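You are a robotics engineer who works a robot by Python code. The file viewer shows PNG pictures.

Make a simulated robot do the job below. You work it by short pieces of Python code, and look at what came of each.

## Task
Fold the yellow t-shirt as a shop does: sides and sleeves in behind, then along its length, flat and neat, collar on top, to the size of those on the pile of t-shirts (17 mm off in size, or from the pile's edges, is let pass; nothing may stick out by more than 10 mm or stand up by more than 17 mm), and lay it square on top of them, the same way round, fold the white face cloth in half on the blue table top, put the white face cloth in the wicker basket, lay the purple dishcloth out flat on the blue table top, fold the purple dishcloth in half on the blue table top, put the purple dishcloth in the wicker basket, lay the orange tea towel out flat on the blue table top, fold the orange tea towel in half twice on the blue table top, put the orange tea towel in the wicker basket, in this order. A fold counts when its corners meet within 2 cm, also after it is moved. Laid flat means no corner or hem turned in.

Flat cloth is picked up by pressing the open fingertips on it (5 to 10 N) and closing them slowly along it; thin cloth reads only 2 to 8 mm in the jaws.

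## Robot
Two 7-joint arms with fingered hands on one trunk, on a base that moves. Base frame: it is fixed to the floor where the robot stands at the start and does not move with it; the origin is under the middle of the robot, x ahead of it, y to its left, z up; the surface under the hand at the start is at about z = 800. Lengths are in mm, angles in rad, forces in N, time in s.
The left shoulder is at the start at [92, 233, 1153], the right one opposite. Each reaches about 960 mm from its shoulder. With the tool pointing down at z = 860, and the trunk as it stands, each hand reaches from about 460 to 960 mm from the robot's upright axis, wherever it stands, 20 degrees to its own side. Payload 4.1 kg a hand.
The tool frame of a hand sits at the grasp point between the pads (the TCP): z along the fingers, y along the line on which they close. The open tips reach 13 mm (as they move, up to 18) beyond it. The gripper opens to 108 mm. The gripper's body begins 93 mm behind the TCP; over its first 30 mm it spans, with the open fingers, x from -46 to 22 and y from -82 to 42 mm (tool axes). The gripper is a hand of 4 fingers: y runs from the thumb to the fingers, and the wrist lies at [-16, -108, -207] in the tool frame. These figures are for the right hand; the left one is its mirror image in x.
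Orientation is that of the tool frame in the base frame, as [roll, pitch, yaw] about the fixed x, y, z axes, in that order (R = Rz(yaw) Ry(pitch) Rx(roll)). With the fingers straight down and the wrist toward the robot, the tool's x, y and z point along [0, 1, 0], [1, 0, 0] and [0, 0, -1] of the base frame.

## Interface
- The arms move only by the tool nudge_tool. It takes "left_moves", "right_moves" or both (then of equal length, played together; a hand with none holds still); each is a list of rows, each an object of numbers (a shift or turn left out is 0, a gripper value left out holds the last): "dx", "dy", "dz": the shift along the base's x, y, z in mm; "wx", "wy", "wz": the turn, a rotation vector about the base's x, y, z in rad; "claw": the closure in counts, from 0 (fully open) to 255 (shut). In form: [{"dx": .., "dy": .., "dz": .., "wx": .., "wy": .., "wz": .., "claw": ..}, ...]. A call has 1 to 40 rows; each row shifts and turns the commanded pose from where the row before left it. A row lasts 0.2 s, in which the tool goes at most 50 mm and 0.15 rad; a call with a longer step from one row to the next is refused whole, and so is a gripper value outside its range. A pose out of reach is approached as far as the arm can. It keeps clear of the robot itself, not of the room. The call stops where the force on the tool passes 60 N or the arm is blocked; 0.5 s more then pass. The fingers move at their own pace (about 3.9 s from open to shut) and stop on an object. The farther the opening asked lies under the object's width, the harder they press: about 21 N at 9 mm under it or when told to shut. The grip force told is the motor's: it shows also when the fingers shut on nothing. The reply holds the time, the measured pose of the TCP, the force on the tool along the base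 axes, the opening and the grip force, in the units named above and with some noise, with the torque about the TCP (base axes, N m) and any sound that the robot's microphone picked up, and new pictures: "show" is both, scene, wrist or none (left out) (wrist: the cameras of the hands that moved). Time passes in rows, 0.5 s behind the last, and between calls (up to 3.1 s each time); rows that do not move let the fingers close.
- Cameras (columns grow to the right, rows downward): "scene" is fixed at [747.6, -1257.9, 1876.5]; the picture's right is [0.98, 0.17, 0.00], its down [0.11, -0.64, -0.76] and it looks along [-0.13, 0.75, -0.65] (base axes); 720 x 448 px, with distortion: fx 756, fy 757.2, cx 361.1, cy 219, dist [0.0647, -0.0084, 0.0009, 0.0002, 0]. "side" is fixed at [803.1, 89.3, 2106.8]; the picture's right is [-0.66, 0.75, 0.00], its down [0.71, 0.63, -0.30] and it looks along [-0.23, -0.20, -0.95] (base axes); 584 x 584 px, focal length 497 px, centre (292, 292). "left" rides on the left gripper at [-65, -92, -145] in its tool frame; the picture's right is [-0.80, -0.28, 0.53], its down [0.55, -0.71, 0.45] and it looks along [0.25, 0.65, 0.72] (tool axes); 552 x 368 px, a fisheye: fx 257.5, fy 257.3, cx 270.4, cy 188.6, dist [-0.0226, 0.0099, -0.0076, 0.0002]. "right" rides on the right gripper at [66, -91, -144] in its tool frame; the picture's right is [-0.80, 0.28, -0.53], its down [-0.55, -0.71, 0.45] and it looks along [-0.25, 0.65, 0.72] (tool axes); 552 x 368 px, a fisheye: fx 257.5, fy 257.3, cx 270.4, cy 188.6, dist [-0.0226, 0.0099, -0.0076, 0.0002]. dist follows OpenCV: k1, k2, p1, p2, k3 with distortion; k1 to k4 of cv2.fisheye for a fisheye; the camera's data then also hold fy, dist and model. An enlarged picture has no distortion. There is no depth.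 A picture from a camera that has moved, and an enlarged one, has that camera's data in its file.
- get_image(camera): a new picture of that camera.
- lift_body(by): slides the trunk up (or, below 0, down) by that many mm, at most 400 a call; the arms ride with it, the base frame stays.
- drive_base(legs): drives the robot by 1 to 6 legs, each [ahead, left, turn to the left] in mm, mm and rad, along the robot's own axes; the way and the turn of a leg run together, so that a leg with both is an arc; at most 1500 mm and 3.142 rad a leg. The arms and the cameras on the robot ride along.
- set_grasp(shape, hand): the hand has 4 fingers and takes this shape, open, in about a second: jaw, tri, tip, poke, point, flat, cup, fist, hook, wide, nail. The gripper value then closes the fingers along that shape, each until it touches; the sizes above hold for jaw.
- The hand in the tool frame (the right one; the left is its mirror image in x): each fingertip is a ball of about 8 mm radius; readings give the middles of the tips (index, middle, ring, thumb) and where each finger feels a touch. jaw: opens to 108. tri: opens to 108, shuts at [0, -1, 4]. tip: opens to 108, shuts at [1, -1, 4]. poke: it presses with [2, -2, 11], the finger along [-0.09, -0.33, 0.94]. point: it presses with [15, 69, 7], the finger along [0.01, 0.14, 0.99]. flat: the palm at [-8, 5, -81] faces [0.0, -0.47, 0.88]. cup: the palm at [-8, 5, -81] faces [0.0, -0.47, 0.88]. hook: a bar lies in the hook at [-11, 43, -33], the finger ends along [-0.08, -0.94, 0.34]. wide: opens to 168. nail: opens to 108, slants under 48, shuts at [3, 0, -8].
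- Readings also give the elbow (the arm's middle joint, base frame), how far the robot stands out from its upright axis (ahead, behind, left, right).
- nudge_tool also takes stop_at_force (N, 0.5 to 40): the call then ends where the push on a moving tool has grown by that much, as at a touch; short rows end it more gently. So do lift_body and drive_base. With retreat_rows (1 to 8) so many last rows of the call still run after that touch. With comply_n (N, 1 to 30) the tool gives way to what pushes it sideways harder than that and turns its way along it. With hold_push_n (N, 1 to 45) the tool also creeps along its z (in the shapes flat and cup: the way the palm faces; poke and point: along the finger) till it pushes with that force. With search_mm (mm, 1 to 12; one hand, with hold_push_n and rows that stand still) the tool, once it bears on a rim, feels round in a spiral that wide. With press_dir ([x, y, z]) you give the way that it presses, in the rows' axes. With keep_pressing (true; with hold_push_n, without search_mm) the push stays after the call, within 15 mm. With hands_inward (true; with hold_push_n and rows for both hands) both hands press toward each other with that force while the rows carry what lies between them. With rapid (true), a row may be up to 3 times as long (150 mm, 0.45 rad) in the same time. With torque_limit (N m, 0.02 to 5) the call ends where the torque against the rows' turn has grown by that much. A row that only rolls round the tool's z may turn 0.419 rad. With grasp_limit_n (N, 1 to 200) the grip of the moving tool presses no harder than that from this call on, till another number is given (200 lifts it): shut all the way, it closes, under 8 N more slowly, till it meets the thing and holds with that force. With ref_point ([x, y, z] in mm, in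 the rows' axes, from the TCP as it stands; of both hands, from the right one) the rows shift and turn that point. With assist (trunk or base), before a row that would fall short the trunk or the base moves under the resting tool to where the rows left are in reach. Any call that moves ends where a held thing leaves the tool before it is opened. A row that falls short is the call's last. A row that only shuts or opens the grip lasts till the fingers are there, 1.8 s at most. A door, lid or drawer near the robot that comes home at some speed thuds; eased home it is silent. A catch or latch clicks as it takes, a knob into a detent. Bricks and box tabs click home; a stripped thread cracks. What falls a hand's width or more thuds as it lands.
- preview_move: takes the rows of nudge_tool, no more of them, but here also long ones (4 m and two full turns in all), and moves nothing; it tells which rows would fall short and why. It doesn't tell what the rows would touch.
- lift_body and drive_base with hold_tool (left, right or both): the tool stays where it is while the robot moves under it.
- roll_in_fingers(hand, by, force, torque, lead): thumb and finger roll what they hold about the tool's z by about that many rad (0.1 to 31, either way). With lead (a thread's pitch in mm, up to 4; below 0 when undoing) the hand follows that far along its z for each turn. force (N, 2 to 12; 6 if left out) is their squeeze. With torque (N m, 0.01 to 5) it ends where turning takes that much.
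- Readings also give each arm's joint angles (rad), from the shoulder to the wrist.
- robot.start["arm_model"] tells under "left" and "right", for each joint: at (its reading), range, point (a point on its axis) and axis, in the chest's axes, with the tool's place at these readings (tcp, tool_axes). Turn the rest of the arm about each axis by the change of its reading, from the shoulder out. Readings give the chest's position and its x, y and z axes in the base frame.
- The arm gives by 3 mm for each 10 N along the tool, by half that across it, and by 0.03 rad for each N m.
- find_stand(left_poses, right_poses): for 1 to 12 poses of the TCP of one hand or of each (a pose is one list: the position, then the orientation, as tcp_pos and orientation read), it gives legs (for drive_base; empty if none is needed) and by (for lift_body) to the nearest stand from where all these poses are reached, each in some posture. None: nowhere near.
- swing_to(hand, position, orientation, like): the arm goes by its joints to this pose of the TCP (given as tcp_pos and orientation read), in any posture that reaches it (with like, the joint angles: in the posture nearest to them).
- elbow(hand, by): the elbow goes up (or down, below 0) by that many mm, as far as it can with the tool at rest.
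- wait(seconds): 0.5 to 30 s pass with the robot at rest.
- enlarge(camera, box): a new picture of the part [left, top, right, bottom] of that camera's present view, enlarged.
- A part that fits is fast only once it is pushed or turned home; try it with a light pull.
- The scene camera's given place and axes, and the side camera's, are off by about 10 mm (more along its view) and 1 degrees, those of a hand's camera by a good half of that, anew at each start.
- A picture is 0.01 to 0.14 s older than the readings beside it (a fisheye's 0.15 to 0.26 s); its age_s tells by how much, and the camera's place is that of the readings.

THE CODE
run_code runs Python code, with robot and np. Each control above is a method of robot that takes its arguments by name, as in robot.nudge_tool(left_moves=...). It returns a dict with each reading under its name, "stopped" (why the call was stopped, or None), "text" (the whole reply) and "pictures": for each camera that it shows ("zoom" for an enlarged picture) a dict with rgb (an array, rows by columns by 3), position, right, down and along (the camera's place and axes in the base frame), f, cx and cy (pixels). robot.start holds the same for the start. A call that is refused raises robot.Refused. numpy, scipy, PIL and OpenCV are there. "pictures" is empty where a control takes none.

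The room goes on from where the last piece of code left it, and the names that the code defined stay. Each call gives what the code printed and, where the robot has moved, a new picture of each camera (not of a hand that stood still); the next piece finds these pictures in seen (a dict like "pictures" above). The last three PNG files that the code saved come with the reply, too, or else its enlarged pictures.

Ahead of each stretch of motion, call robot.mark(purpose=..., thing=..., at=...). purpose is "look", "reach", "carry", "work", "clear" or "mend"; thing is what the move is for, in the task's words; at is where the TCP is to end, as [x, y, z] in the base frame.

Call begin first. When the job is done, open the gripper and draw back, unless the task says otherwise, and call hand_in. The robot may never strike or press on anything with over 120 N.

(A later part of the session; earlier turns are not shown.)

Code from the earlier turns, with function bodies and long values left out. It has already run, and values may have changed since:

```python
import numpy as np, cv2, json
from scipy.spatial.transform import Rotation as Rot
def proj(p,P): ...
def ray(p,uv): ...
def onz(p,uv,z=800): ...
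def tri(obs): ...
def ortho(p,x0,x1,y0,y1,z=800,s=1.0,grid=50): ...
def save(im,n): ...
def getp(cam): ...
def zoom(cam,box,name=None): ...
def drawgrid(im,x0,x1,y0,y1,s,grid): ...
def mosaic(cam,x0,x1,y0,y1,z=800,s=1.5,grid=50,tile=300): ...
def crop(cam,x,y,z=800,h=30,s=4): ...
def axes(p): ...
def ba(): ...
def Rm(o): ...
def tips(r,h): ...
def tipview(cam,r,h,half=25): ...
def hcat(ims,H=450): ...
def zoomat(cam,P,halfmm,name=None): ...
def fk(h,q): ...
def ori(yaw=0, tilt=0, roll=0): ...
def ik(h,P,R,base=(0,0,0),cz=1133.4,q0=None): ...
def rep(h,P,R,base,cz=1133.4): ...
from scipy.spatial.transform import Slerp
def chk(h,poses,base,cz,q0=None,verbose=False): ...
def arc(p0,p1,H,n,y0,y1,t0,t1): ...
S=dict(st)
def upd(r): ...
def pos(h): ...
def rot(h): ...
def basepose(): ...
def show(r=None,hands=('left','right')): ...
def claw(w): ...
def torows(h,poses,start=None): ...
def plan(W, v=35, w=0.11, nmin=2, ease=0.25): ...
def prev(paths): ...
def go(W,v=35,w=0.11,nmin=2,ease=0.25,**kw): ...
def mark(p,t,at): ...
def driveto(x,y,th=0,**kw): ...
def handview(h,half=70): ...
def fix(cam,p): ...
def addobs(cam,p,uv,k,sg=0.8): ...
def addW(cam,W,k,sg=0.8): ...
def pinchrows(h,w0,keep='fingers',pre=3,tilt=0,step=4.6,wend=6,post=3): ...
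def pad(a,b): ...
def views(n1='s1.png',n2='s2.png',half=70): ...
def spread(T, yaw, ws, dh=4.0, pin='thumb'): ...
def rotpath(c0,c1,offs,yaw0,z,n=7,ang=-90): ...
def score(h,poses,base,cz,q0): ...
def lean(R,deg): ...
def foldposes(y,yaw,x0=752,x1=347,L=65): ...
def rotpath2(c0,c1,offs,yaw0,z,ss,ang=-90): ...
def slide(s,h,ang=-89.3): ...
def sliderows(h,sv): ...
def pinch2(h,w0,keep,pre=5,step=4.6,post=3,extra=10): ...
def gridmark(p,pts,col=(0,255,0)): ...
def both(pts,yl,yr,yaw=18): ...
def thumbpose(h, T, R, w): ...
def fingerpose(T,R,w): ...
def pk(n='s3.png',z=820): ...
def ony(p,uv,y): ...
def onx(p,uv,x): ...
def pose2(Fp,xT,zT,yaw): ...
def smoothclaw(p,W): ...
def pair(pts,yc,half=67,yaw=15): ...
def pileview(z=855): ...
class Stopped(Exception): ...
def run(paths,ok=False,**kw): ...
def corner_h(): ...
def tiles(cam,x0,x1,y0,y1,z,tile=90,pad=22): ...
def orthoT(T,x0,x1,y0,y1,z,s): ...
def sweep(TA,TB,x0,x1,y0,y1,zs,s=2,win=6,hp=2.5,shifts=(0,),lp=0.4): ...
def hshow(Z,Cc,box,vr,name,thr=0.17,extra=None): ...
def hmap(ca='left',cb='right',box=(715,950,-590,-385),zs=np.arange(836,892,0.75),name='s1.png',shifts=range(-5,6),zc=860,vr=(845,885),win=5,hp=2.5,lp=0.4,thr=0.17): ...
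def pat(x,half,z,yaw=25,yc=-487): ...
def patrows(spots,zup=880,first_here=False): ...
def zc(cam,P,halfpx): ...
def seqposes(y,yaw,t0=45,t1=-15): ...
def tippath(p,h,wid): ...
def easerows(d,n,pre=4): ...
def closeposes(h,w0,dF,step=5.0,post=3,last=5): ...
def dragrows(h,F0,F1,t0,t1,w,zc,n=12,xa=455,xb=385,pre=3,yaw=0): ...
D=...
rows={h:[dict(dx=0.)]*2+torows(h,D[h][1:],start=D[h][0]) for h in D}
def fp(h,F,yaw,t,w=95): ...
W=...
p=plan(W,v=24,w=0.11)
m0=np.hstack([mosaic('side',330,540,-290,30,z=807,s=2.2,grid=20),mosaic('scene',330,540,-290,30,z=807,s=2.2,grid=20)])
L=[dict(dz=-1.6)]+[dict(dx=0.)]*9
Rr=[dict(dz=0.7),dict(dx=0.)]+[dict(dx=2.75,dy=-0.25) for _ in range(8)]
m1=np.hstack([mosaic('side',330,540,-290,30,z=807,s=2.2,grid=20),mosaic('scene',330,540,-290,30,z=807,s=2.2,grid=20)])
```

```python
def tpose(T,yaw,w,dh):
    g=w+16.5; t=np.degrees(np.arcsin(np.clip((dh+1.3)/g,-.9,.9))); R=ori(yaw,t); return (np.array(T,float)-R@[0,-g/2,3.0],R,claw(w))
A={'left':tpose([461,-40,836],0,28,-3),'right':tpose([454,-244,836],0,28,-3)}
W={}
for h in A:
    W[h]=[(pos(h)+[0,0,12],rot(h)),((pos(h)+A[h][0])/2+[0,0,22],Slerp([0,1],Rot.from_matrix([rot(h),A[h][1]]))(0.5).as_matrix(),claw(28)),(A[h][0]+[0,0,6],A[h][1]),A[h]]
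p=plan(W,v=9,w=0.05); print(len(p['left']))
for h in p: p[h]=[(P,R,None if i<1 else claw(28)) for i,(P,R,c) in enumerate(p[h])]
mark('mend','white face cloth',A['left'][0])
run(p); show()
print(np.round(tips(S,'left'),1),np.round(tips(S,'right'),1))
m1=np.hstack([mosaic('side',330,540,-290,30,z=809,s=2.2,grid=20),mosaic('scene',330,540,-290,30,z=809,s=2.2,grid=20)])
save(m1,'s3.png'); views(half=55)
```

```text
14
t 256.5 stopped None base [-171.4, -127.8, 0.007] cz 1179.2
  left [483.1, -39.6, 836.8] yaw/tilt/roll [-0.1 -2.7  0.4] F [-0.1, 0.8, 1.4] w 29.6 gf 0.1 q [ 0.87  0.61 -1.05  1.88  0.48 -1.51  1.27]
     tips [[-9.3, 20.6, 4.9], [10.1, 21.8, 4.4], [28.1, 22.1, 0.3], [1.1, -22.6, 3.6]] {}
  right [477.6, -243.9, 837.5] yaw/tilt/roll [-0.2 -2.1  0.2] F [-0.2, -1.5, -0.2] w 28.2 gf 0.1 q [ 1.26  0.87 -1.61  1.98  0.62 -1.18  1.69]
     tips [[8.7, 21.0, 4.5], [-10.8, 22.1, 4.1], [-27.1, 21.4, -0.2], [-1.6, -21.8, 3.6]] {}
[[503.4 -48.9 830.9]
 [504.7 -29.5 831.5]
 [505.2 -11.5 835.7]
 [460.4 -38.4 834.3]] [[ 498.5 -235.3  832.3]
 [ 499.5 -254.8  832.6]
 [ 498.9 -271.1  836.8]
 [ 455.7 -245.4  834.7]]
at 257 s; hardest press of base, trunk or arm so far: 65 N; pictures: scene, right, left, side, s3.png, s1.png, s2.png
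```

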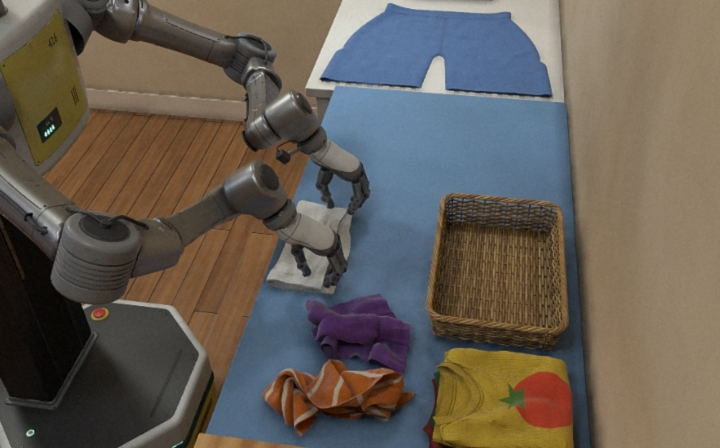

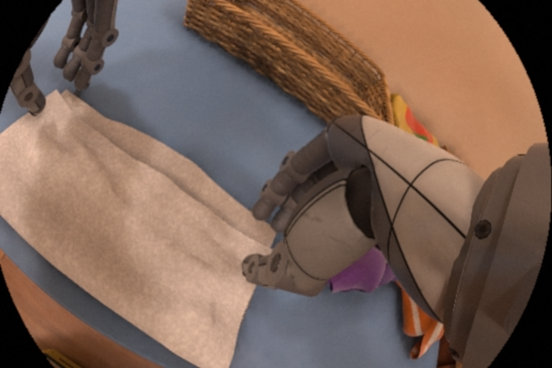

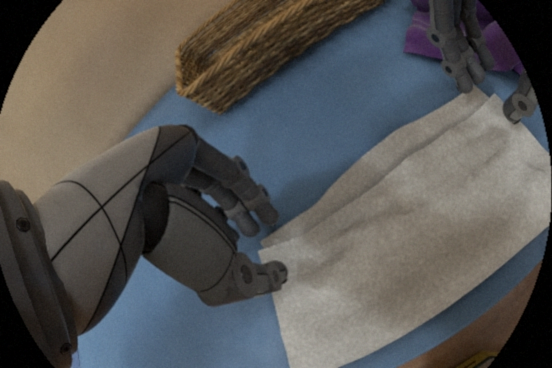

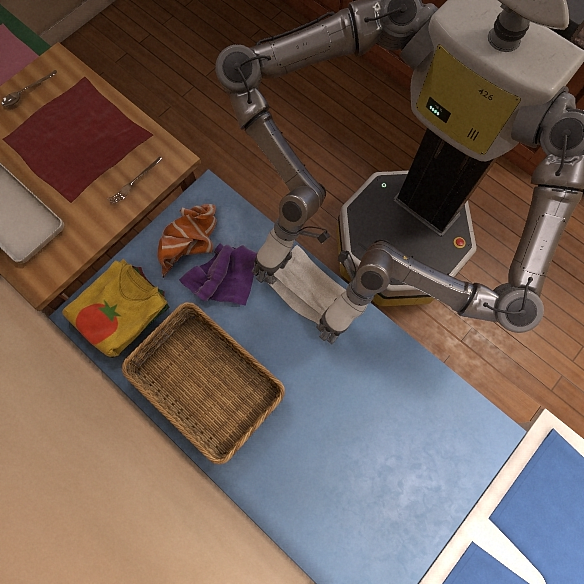

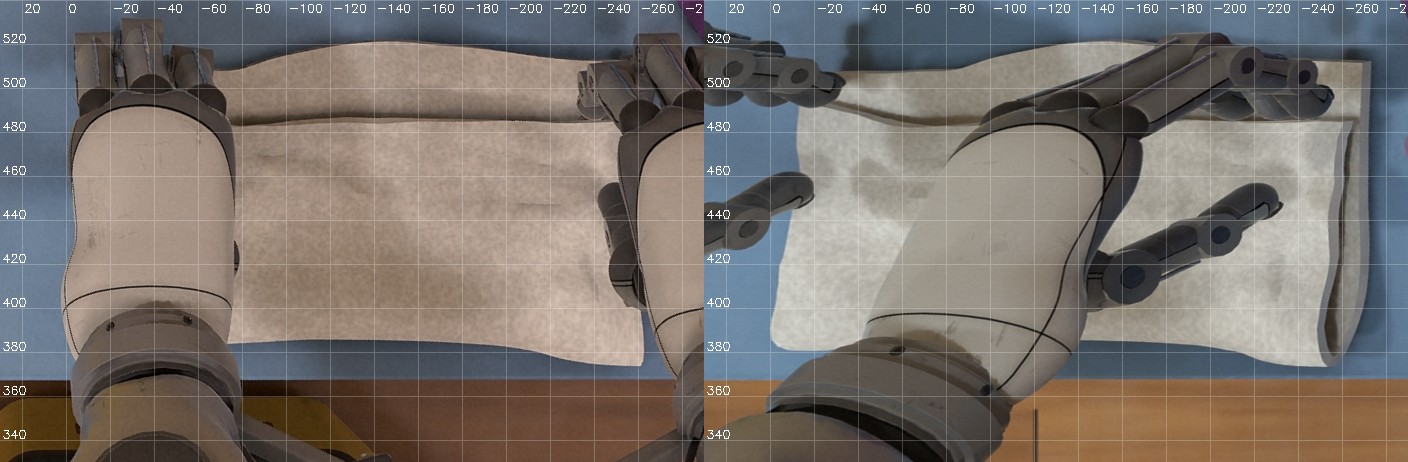

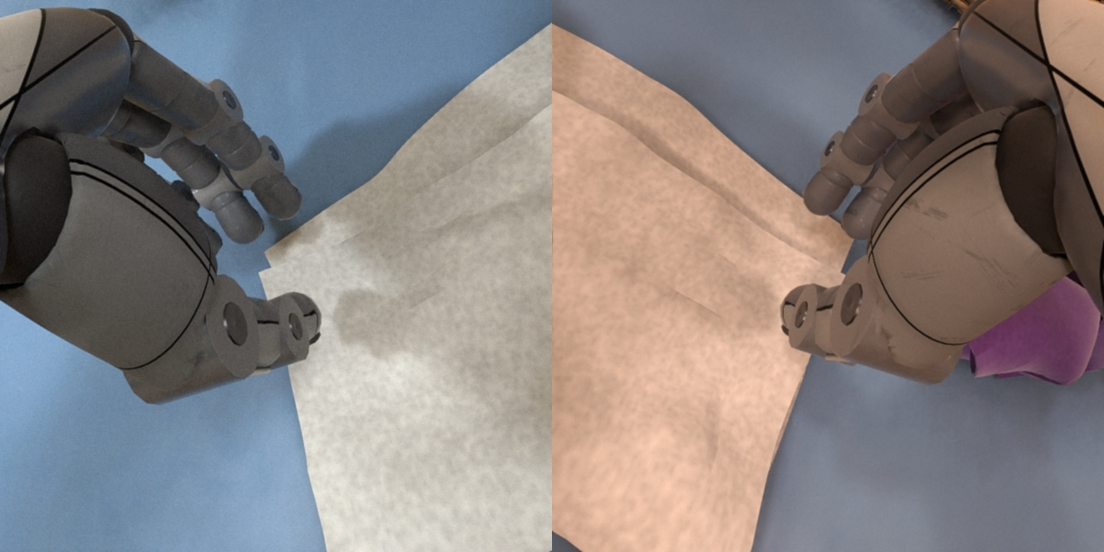

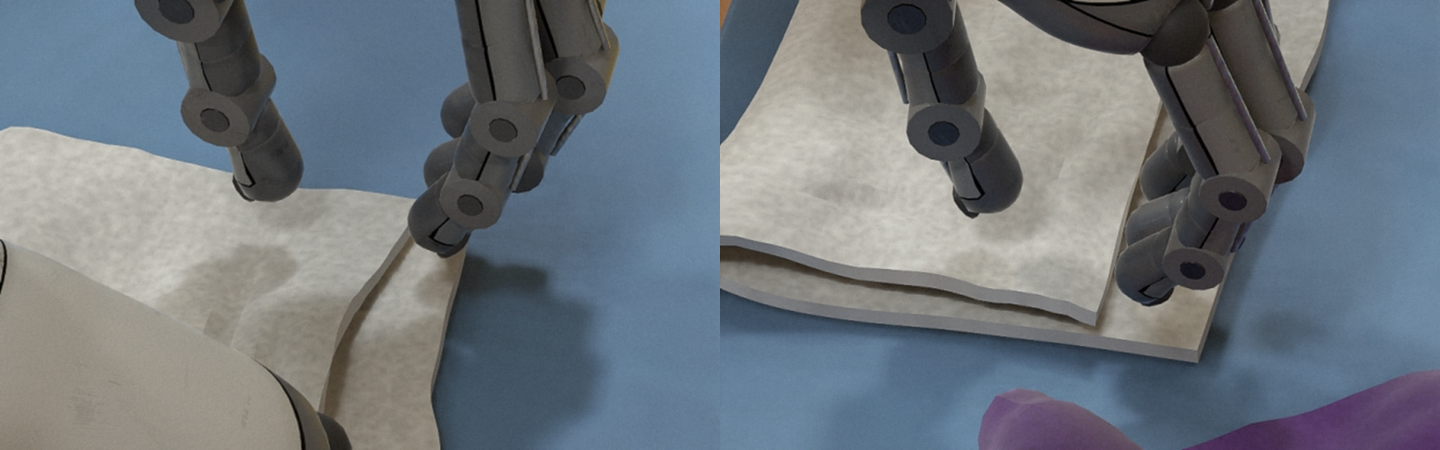

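```python
TT={'left':[461.5,-40,816.3],'right':[456,-244,816.3]}
p={}
for h in TT:
    T=np.array(TT[h]); a=tpose(T,0,28,-3.6)
    p[h]=[(a[0]+[0,0,13],a[1],None),(a[0]+[0,0,5],a[1],None),(a[0]+[0,0,1],a[1],None),(a[0],a[1],None)]
mark('mend','white face cloth',p['left'][-1][0])
run(p); print(np.round(tips(S,'left'),1),np.round(tips(S,'right'),1)); show()
views(half=45)
```

```text
[[504.4 -49.2 812.5]
 [505.5 -29.8 812.9]
 [505.9 -11.8 816.9]
 [461.3 -39.  815.8]] [[ 498.6 -235.2  812.8]
 [ 498.4 -253.5  813.5]
 [ 499.1 -271.   817.4]
 [ 455.8 -245.3  816. ]]
t 257.6 stopped None base [-171.4, -127.7, 0.007] cz 1178.4
  left [484.0, -40.0, 818.3] yaw/tilt/roll [ 0.3 -2.7 -0.1] F [0.5, 0.6, 2.6] w 29.6 gf 0.0 q [ 0.86  0.6  -1.07  1.85  0.46 -1.47  1.28]
     tips [[-9.3, 20.6, 4.9], [10.1, 21.8, 4.4], [28.1, 22.1, 0.3], [1.1, -22.6, 3.6]] {}
  right [477.8, -243.8, 818.4] yaw/tilt/roll [-0.2 -3.2  0.1] F [-0.7, -0.5, 1.7] w 28.2 gf 0.1 q [ 1.23  0.85 -1.62  1.94  0.62 -1.16  1.68]
     tips [[8.7, 21.0, 4.5], [-9.6, 20.9, 3.7], [-27.1, 21.4, -0.2], [-1.6, -21.8, 3.6]] {}
at 258 s; hardest press of base, trunk or arm so far: 65 N; pictures: scene, right, left, side, s1.png, s2.png
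```

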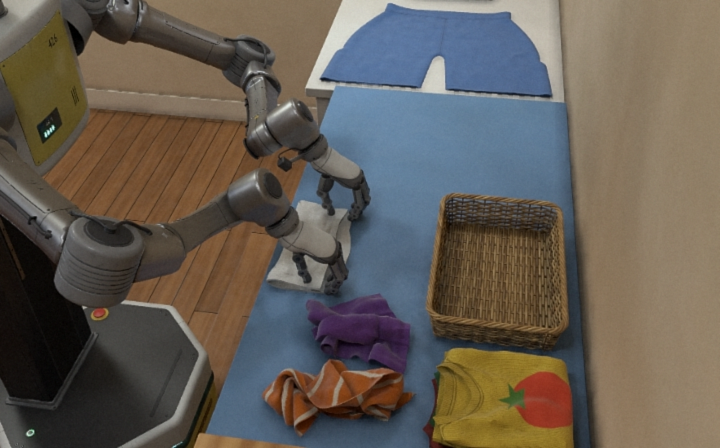

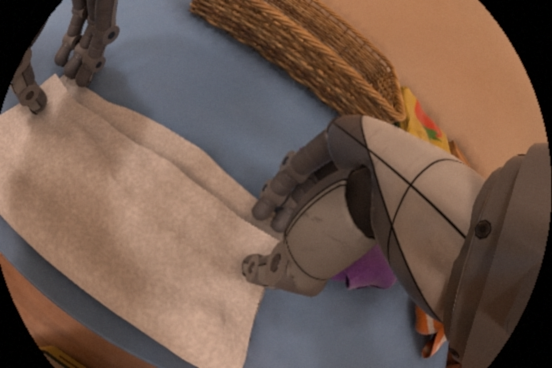

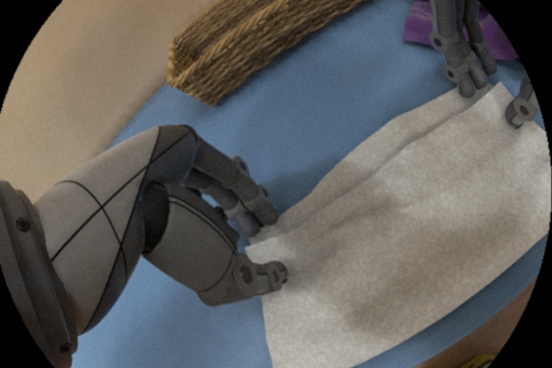

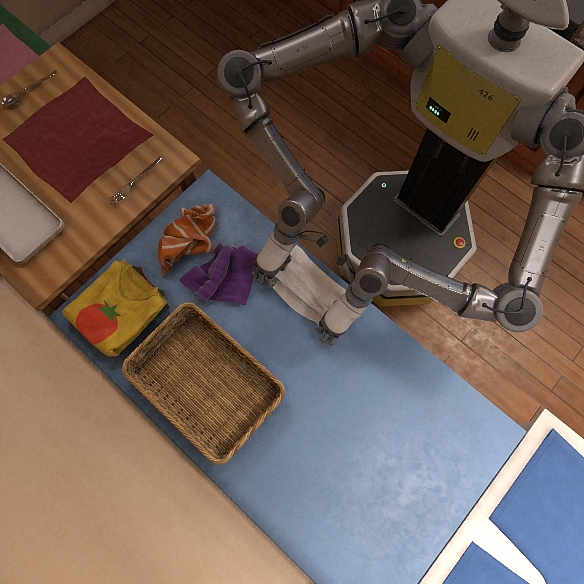

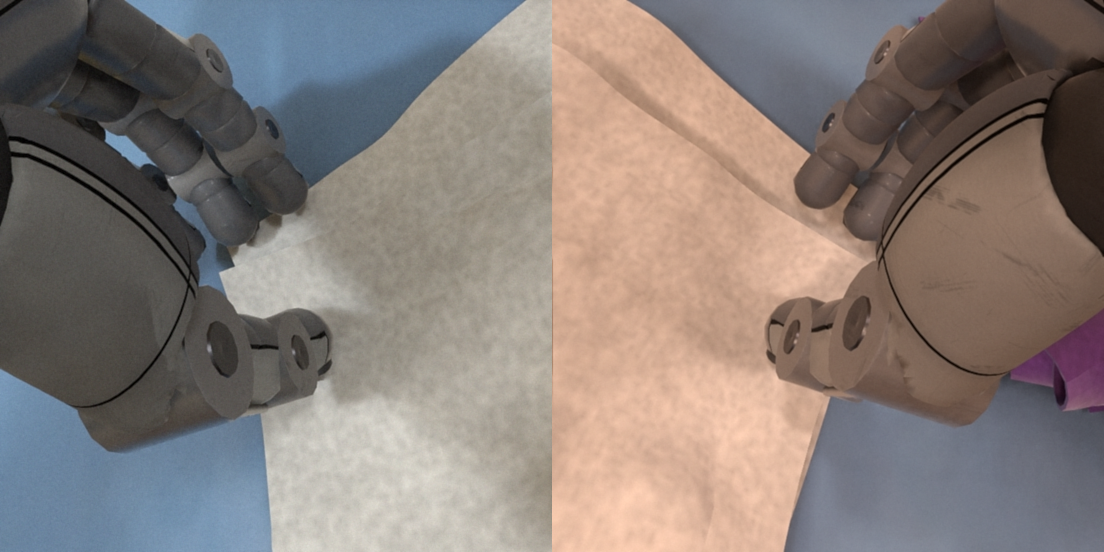

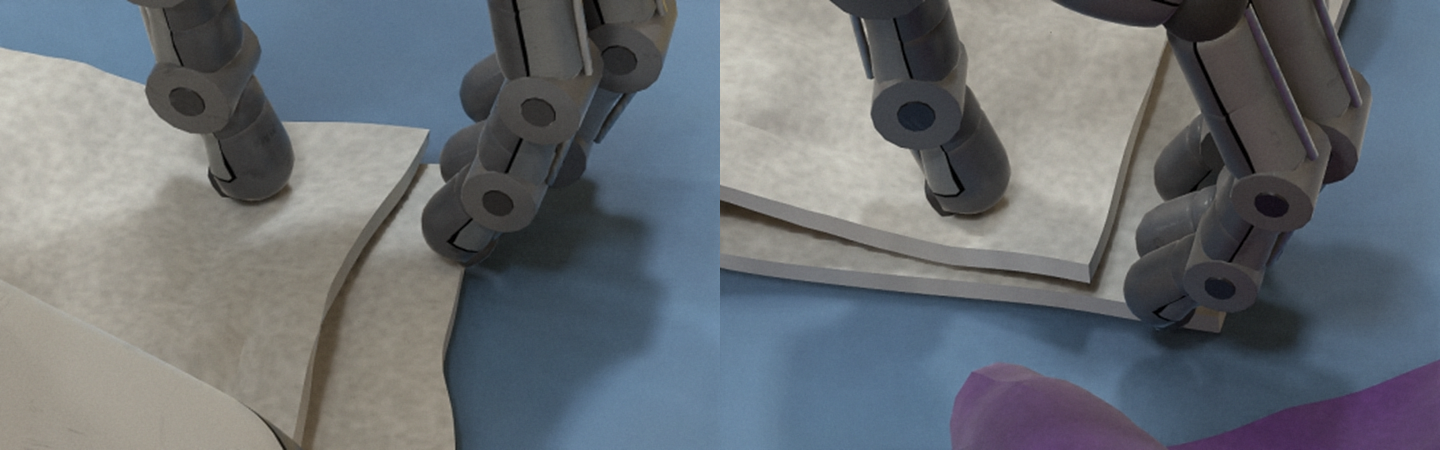

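```python
ws=[23,18,13,8,3,0,0,0,0]; dhs=[-3,-2.5,-1,1.5,4,5,5,5,5]
p={}
for h in TT:
    T=np.array(TT[h]); p[h]=[]
    for i,(w,dh) in enumerate(zip(ws,dhs)):
        a=tpose(T+[0,0,0.4 if i<4 else 1.2],0,max(w,5),dh); p[h].append((a[0],a[1],claw(w)))
    print([round(Rot.from_matrix(p[h][i+1][1]@p[h][i][1].T).magnitude(),3) for i in range(6)])
for h in p:
    # keep each turn within a row's limit
    ts=[-2.6,-2,0.5,6,13,16,16,16,16]
    p[h]=[(np.array(TT[h])+[0,0,0.4 if i<4 else 1.2]-ori(0,t)@[0,-(max(w,5)+16.5)/2,3.0],ori(0,t),claw(w)) for i,(w,t) in enumerate(zip(ws,ts))]
mark('mend','white face cloth',p['left'][-1][0])
run(p); print(np.round(tips(S,'left'),1),np.round(tips(S,'right'),1)); show()
views(half=45)
```

```text
[0.008, 0.045, 0.104, 0.135, 0.048, 0.0]
[0.008, 0.045, 0.104, 0.135, 0.048, 0.0]
[[480.1 -48.3 822.3]
 [479.4 -28.7 821.4]
 [477.7 -12.4 824.1]
 [469.1 -41.7 821.6]] [[ 477.2 -236.   822.8]
 [ 477.7 -254.6  822.2]
 [ 473.6 -271.   825.3]
 [ 460.8 -243.1  820.5]]
t 259.9 stopped None base [-171.4, -127.7, 0.007] cz 1179.9
  left [470.8, -39.8, 822.4] yaw/tilt/roll [-0.  15.6 -0.1] F [1.0, 1.0, 1.3] w 8.2 gf 11.2 q [ 0.73  0.62 -1.16  1.95 -0.   -1.4   1.41]
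     tips [[-8.5, 8.9, 2.6], [11.1, 8.0, 3.2], [27.4, 7.1, 0.2], [-1.9, -1.8, 0.3]] {}
  right [465.5, -244.6, 823.0] yaw/tilt/roll [ 0.2 16.1 -0.4] F [0.4, -1.4, 1.2] w 8.2 gf 11.1 q [ 1.1   0.86 -1.67  2.03  0.09 -1.3   1.89]
     tips [[8.6, 11.2, 3.4], [-10.0, 11.5, 4.2], [-26.4, 8.3, 0.2], [1.5, -5.2, 1.1]] {}
at 260 s; hardest press of base, trunk or arm so far: 65 N; pictures: scene, right, left, side, s1.png, s2.png
```

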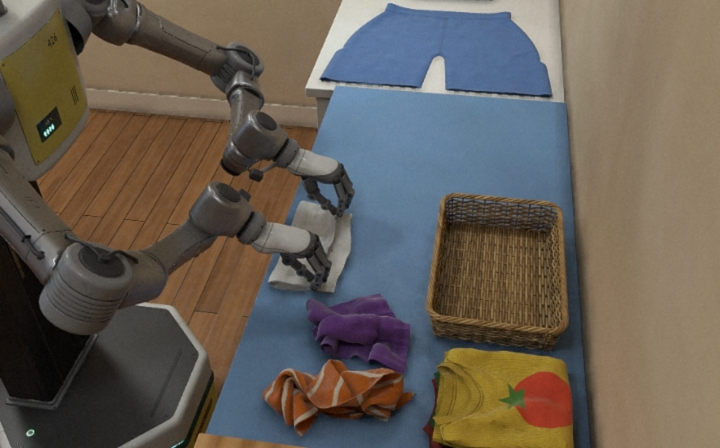

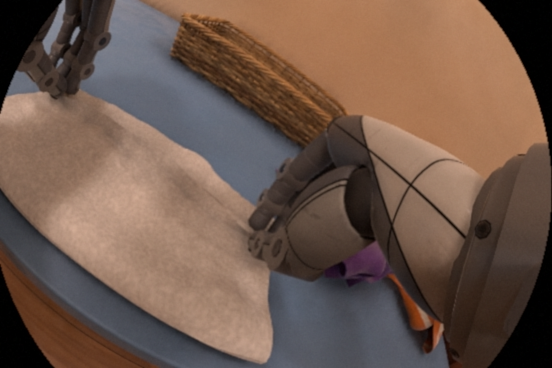

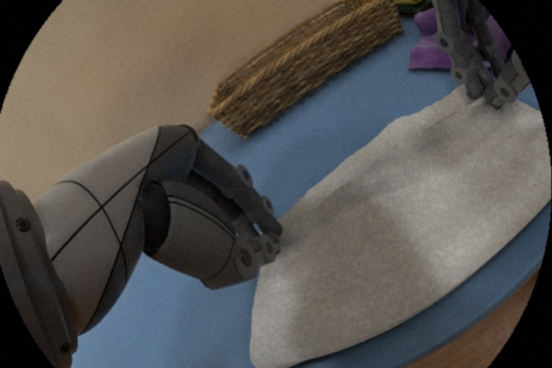

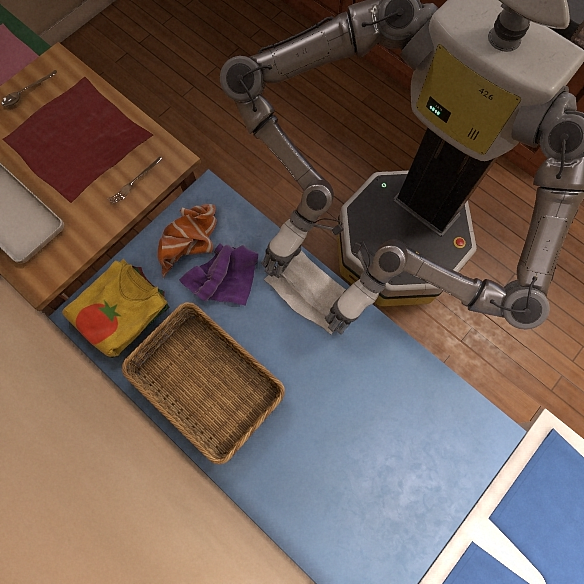

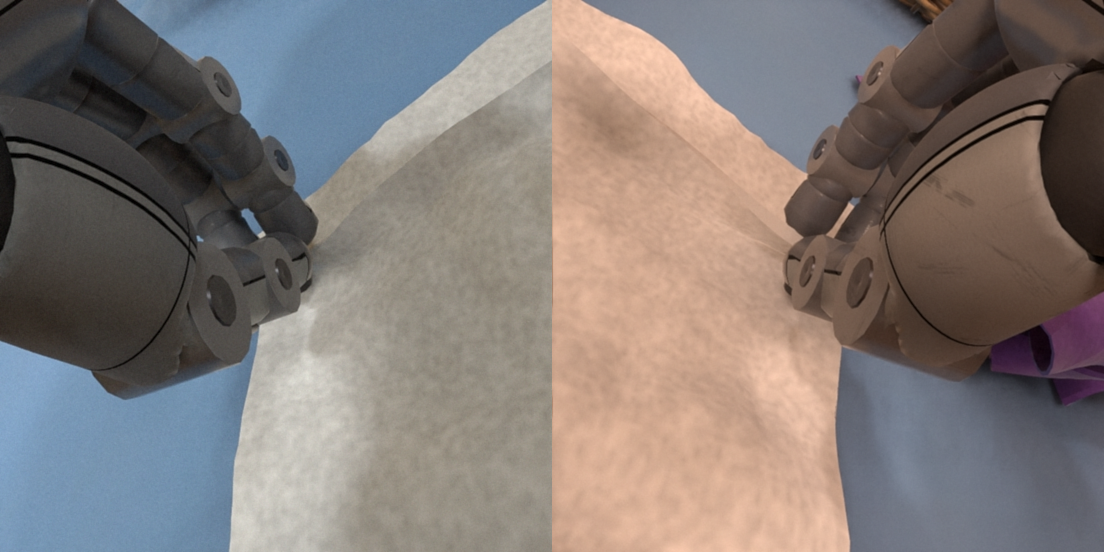

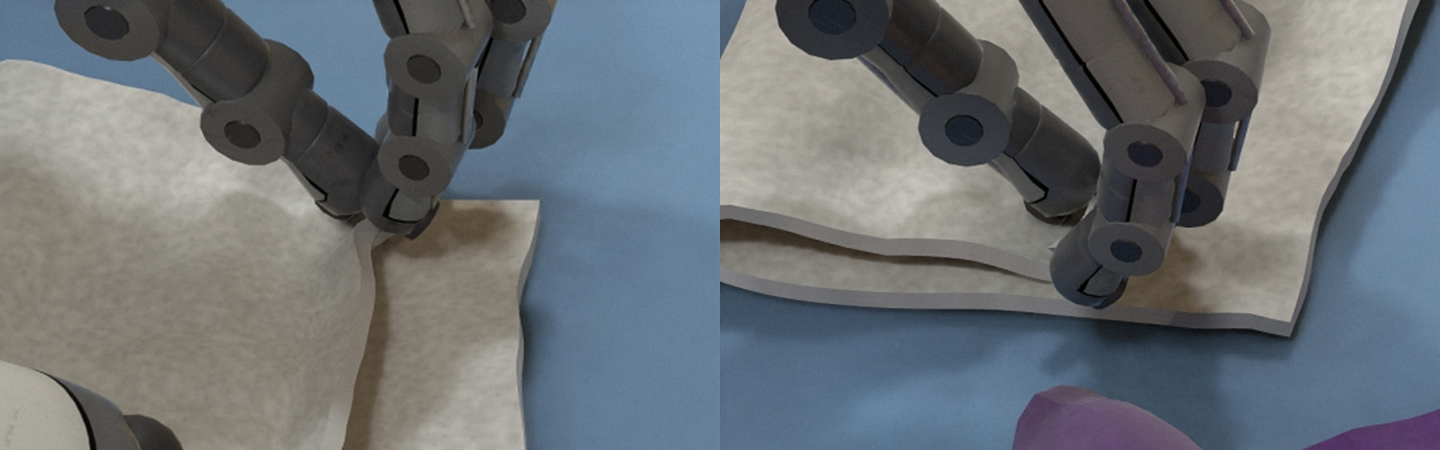

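```python
save(hcat([zoomat('scene',pos(h)-[0,0,6],26)['rgb'] for h in('left','right')]),'s1.png')
def other(h,half=30):
    o='left' if h=='right' else 'right'
    return zoomat(o,pos(h)-[0,0,6],half)['rgb']
save(hcat([other('left'),other('right')]),'s2.png')
save(hcat([handview('left',22),handview('right',22)]),'s3.png')
```

```text
at 260 s; hardest press of base, trunk or arm so far: 65 N; pictures: s1.png, s2.png, s3.png
```

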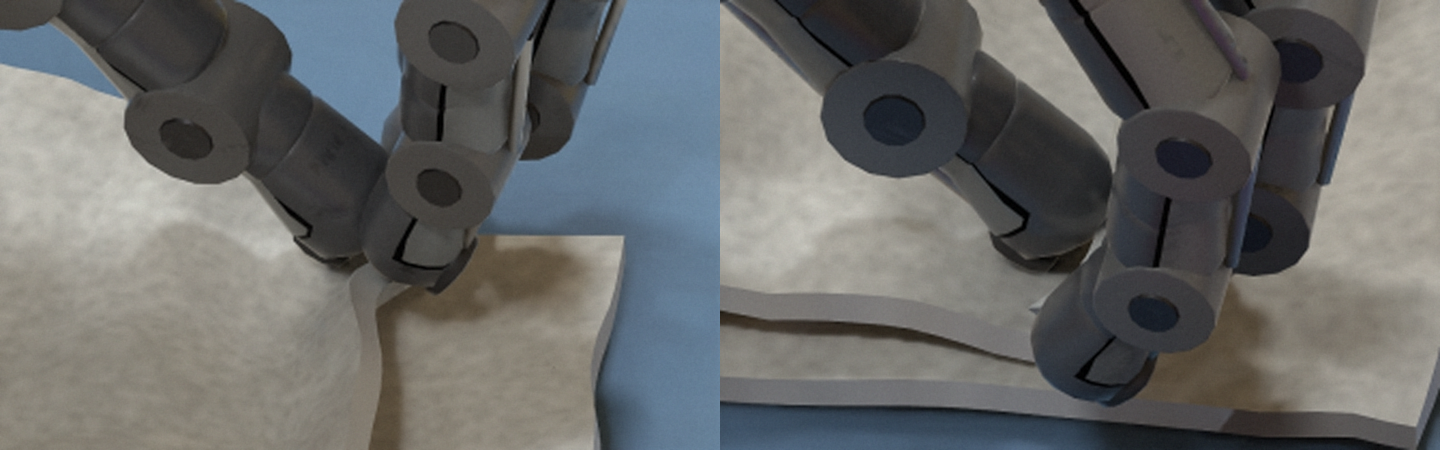

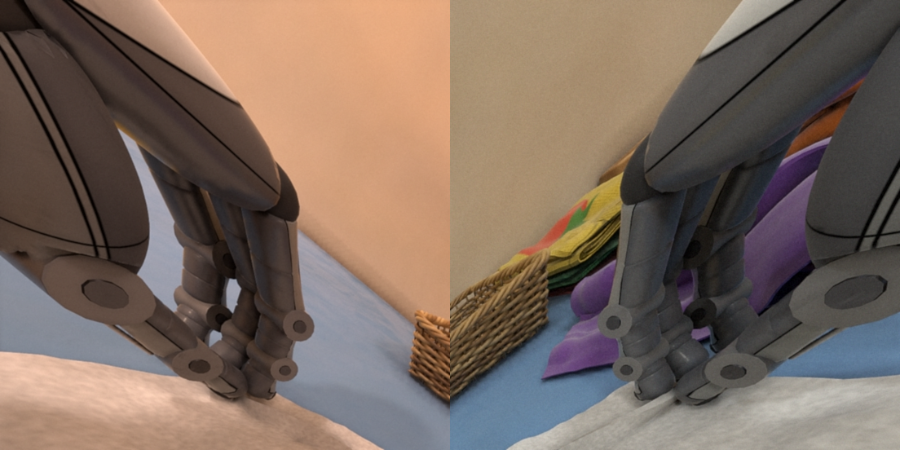

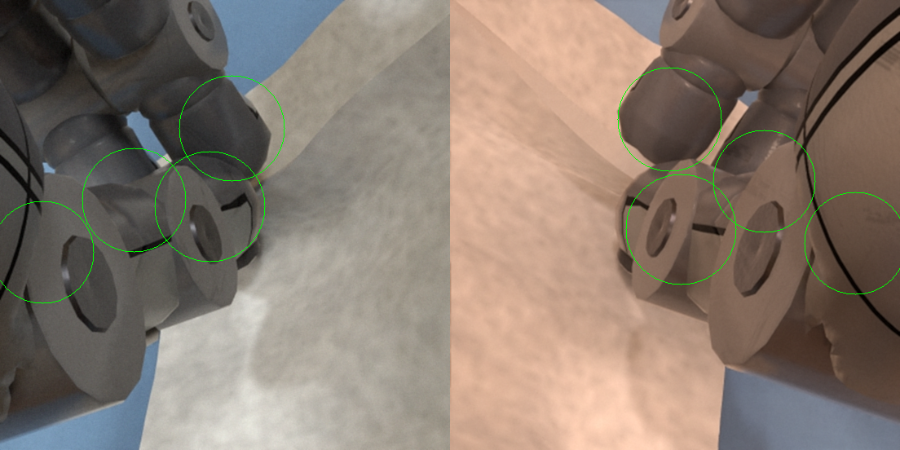

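```python
save(hcat([zoomat('scene',[440,-40,810],75)['rgb'],zoomat('scene',[440,-245,810],75)['rgb']]),'s2.png')
Z,Cc=hmap('left','right',box=(365,530,-275,0),zs=np.arange(798,840,0.5),name='s1.png',zc=812,vr=(800,835),win=5,hp=3,lp=0.6)
m1=np.hstack([mosaic('side',330,540,-290,30,z=809,s=2.2,grid=20),mosaic('scene',330,540,-290,30,z=809,s=2.2,grid=20)])
save(m1,'s3.png')
```

```text
shift scores [0.205 0.219 0.237 0.261 0.293 0.338 0.391 0.438 0.461 0.449 0.403]
at 260 s; hardest press of base, trunk or arm so far: 65 N; pictures: s2.png, s1.png, s3.png
```

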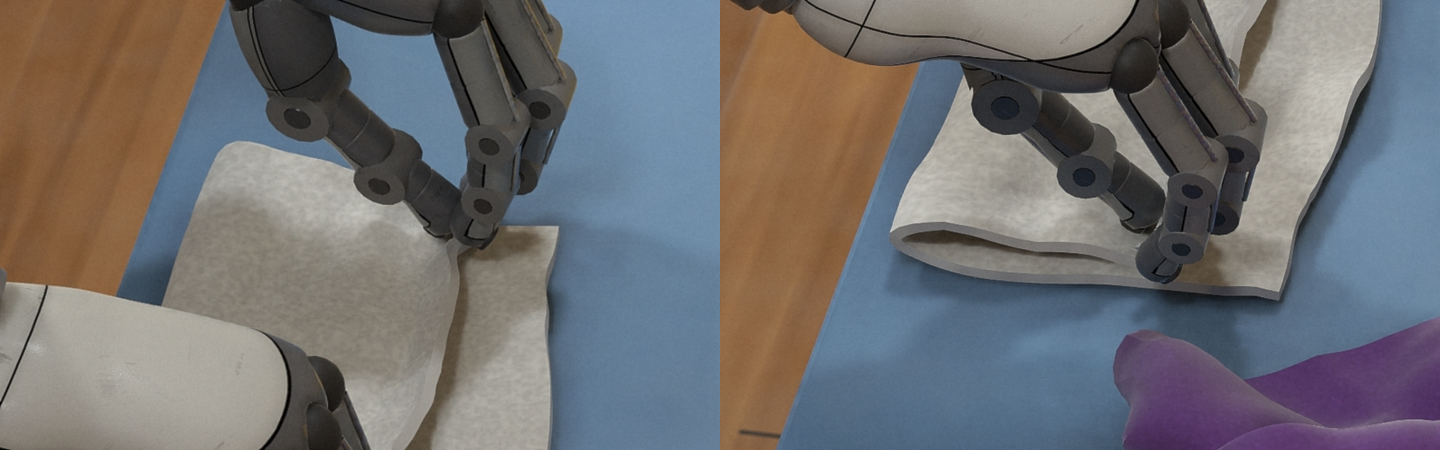

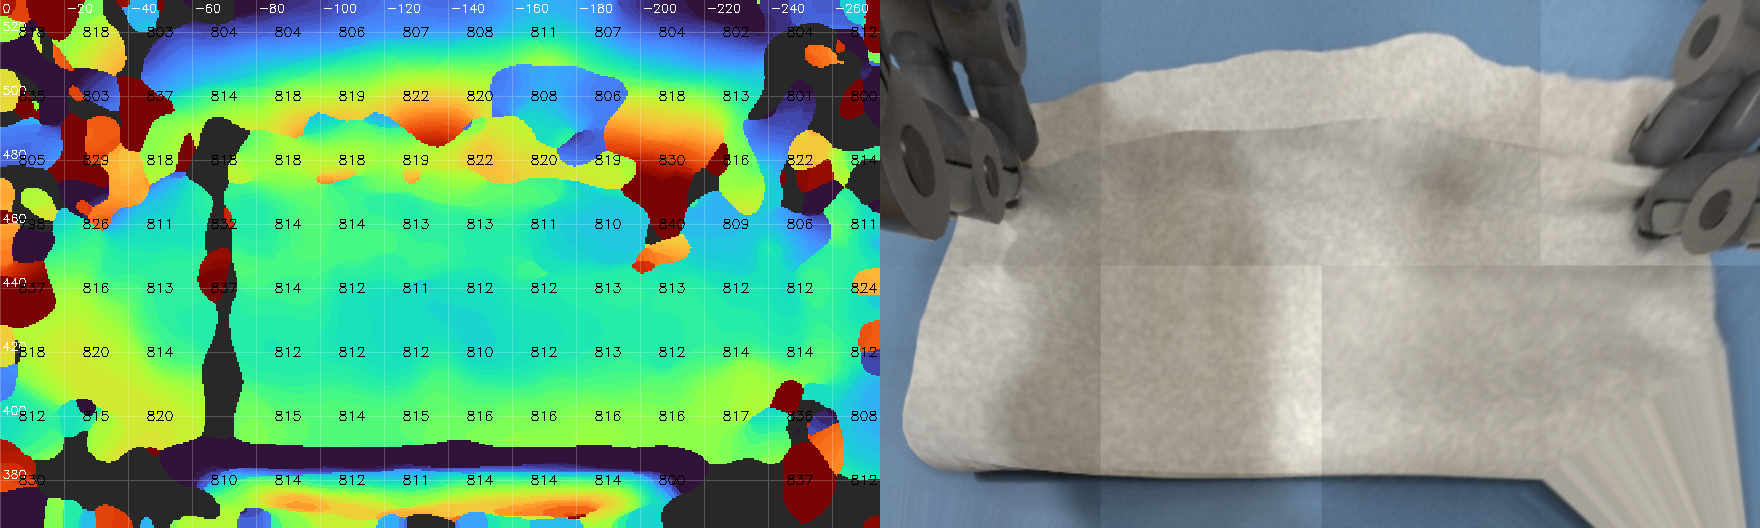

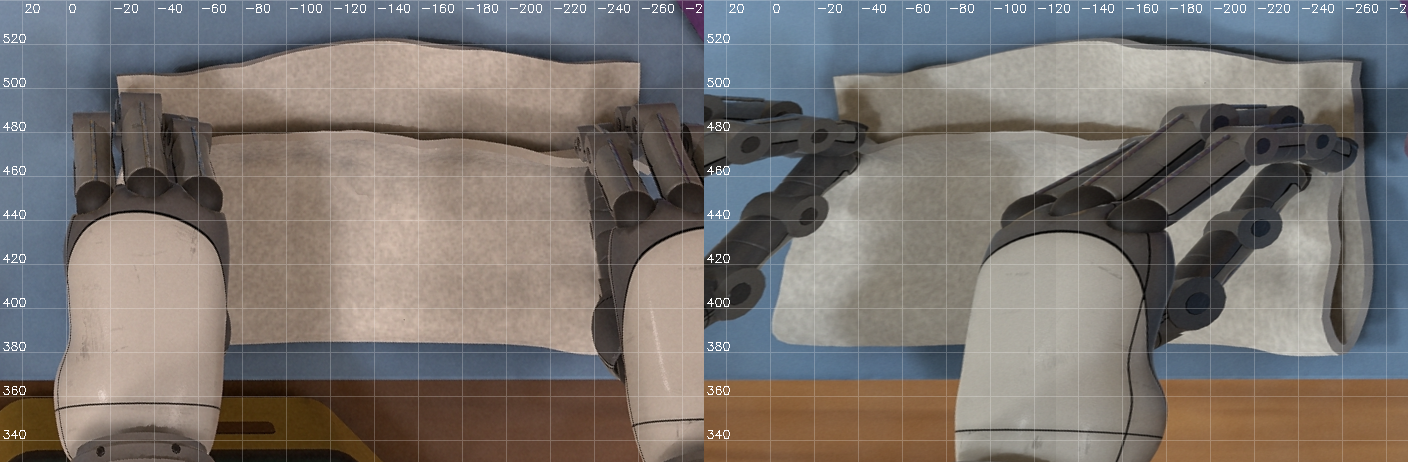

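```python
W={'left':[(pos('left')+[0,0,12],ori(0,8)),(pos('left')+[6,0,22],ori(0,-4))],'right':[(pos('right')+[0,0,12],ori(0,8)),(pos('right')+[12,0,22],ori(0,-4))]}
mark('mend','white face cloth',W['left'][-1][0])
go(W,v=8,w=0.08); show()
save(hcat([zoomat('scene',[450,-40,820],70)['rgb'],zoomat('scene',[450,-245,820],70)['rgb']]),'s2.png')
save(np.hstack([zoomat('left',pos('left'),50)['rgb'],zoomat('right',pos('right'),50)['rgb']]),'s1.png')
m1=np.hstack([mosaic('side',330,540,-290,30,z=806,s=2.2,grid=20),mosaic('scene',330,540,-290,30,z=806,s=2.2,grid=20)])
save(m1,'s3.png')
```

```text
STOP stopped in row 3 (left hand): the held thing left the tool; the commanded pose is now the measured one
t 260.9 stopped stopped in row 3 (left hand): the held thing left the tool; the commanded pose is now the measured one base [-171.4, -127.8, 0.007] cz 1179.2
  left [470.6, -40.2, 834.9] yaw/tilt/roll [-0.   8.3 -0.2] F [-0.2, 1.1, 0.3] w 0.0 gf 4.4 q [ 0.79  0.63 -1.12  1.97  0.21 -1.46  1.37]
     tips [[-9.5, 5.6, 4.7], [9.6, 3.7, 4.2], [27.9, 0.7, -0.5], [-0.8, -5.6, 4.1]] {}
  right [465.6, -244.3, 834.8] yaw/tilt/roll [0.1 8.1 0.1] F [-0.6, -1.2, -0.2] w 4.4 gf 11.4 q [ 1.17  0.88 -1.64  2.05  0.32 -1.25  1.81]
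     tips [[7.9, 8.9, 3.5], [-9.4, 11.5, 3.9], [-26.7, 5.4, -0.5], [2.6, -5.7, 2.2]] {}
Traceback (most recent call last):
  File "code106", line 3, in <module>
    go(W,v=8,w=0.08); show()
    ~~^^^^^^^^^^^^^^
  File "code13", line 59, in go
    def go(W,v=35,w=0.11,nmin=2,ease=0.25,**kw): return run(plan(W,v,w,nmin,ease),**kw)
                                                        ~~~^^^^^^^^^^^^^^^^^^^^^^^^^^^^
  File "code67", line 6, in run
    if r['stopped'] and not ok: show(); raise Stopped(r['stopped'])
                                        ^^^^^^^^^^^^^^^^^^^^^^^^^^^
Stopped: stopped in row 3 (left hand): the held thing left the tool; the commanded pose is now the measured one
at 261 s; hardest press of base, trunk or arm so far: 65 N; pictures: scene, right, left, side
```

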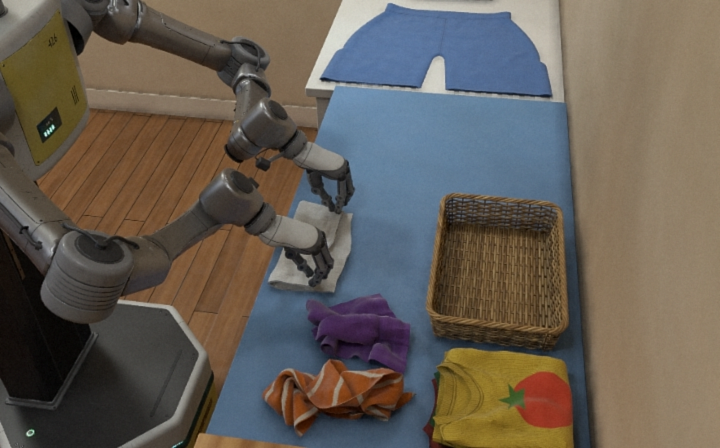

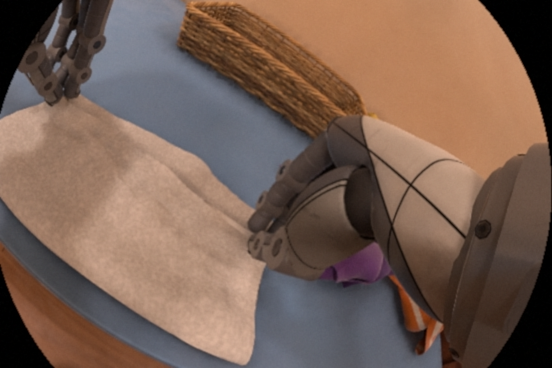

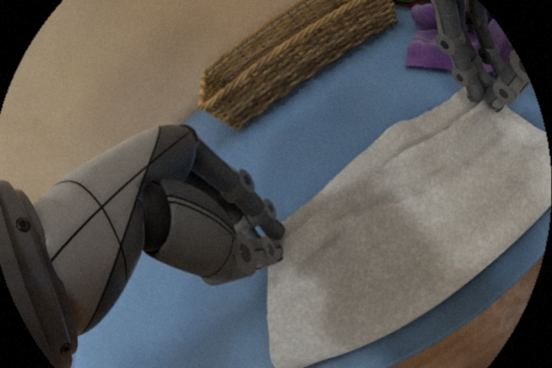

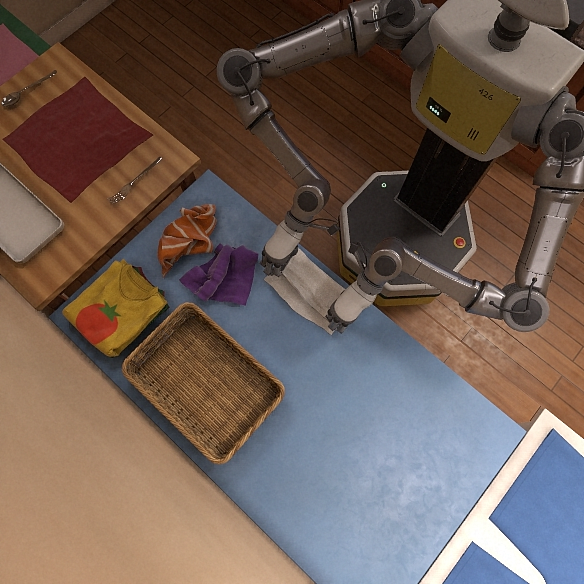

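```python
def look3(xc=450,yl=-40,yr=-245,box=(330,540,-290,30),z=807,half=60):
    save(hcat([zoomat('scene',[xc,yl,820],half)['rgb'],zoomat('scene',[xc,yr,820],half)['rgb']]),'s2.png')
    save(np.hstack([zoomat('left',pos('left'),50)['rgb'],zoomat('right',pos('right'),50)['rgb']]),'s1.png')
    save(np.hstack([mosaic('side',*box,z=z,s=2.2,grid=20),mosaic('scene',*box,z=z,s=2.2,grid=20)]),'s3.png')
look3(470,half=45)
```

```text
at 264 s; hardest press of base, trunk or arm so far: 65 N; pictures: s2.png, s1.png, s3.png
```

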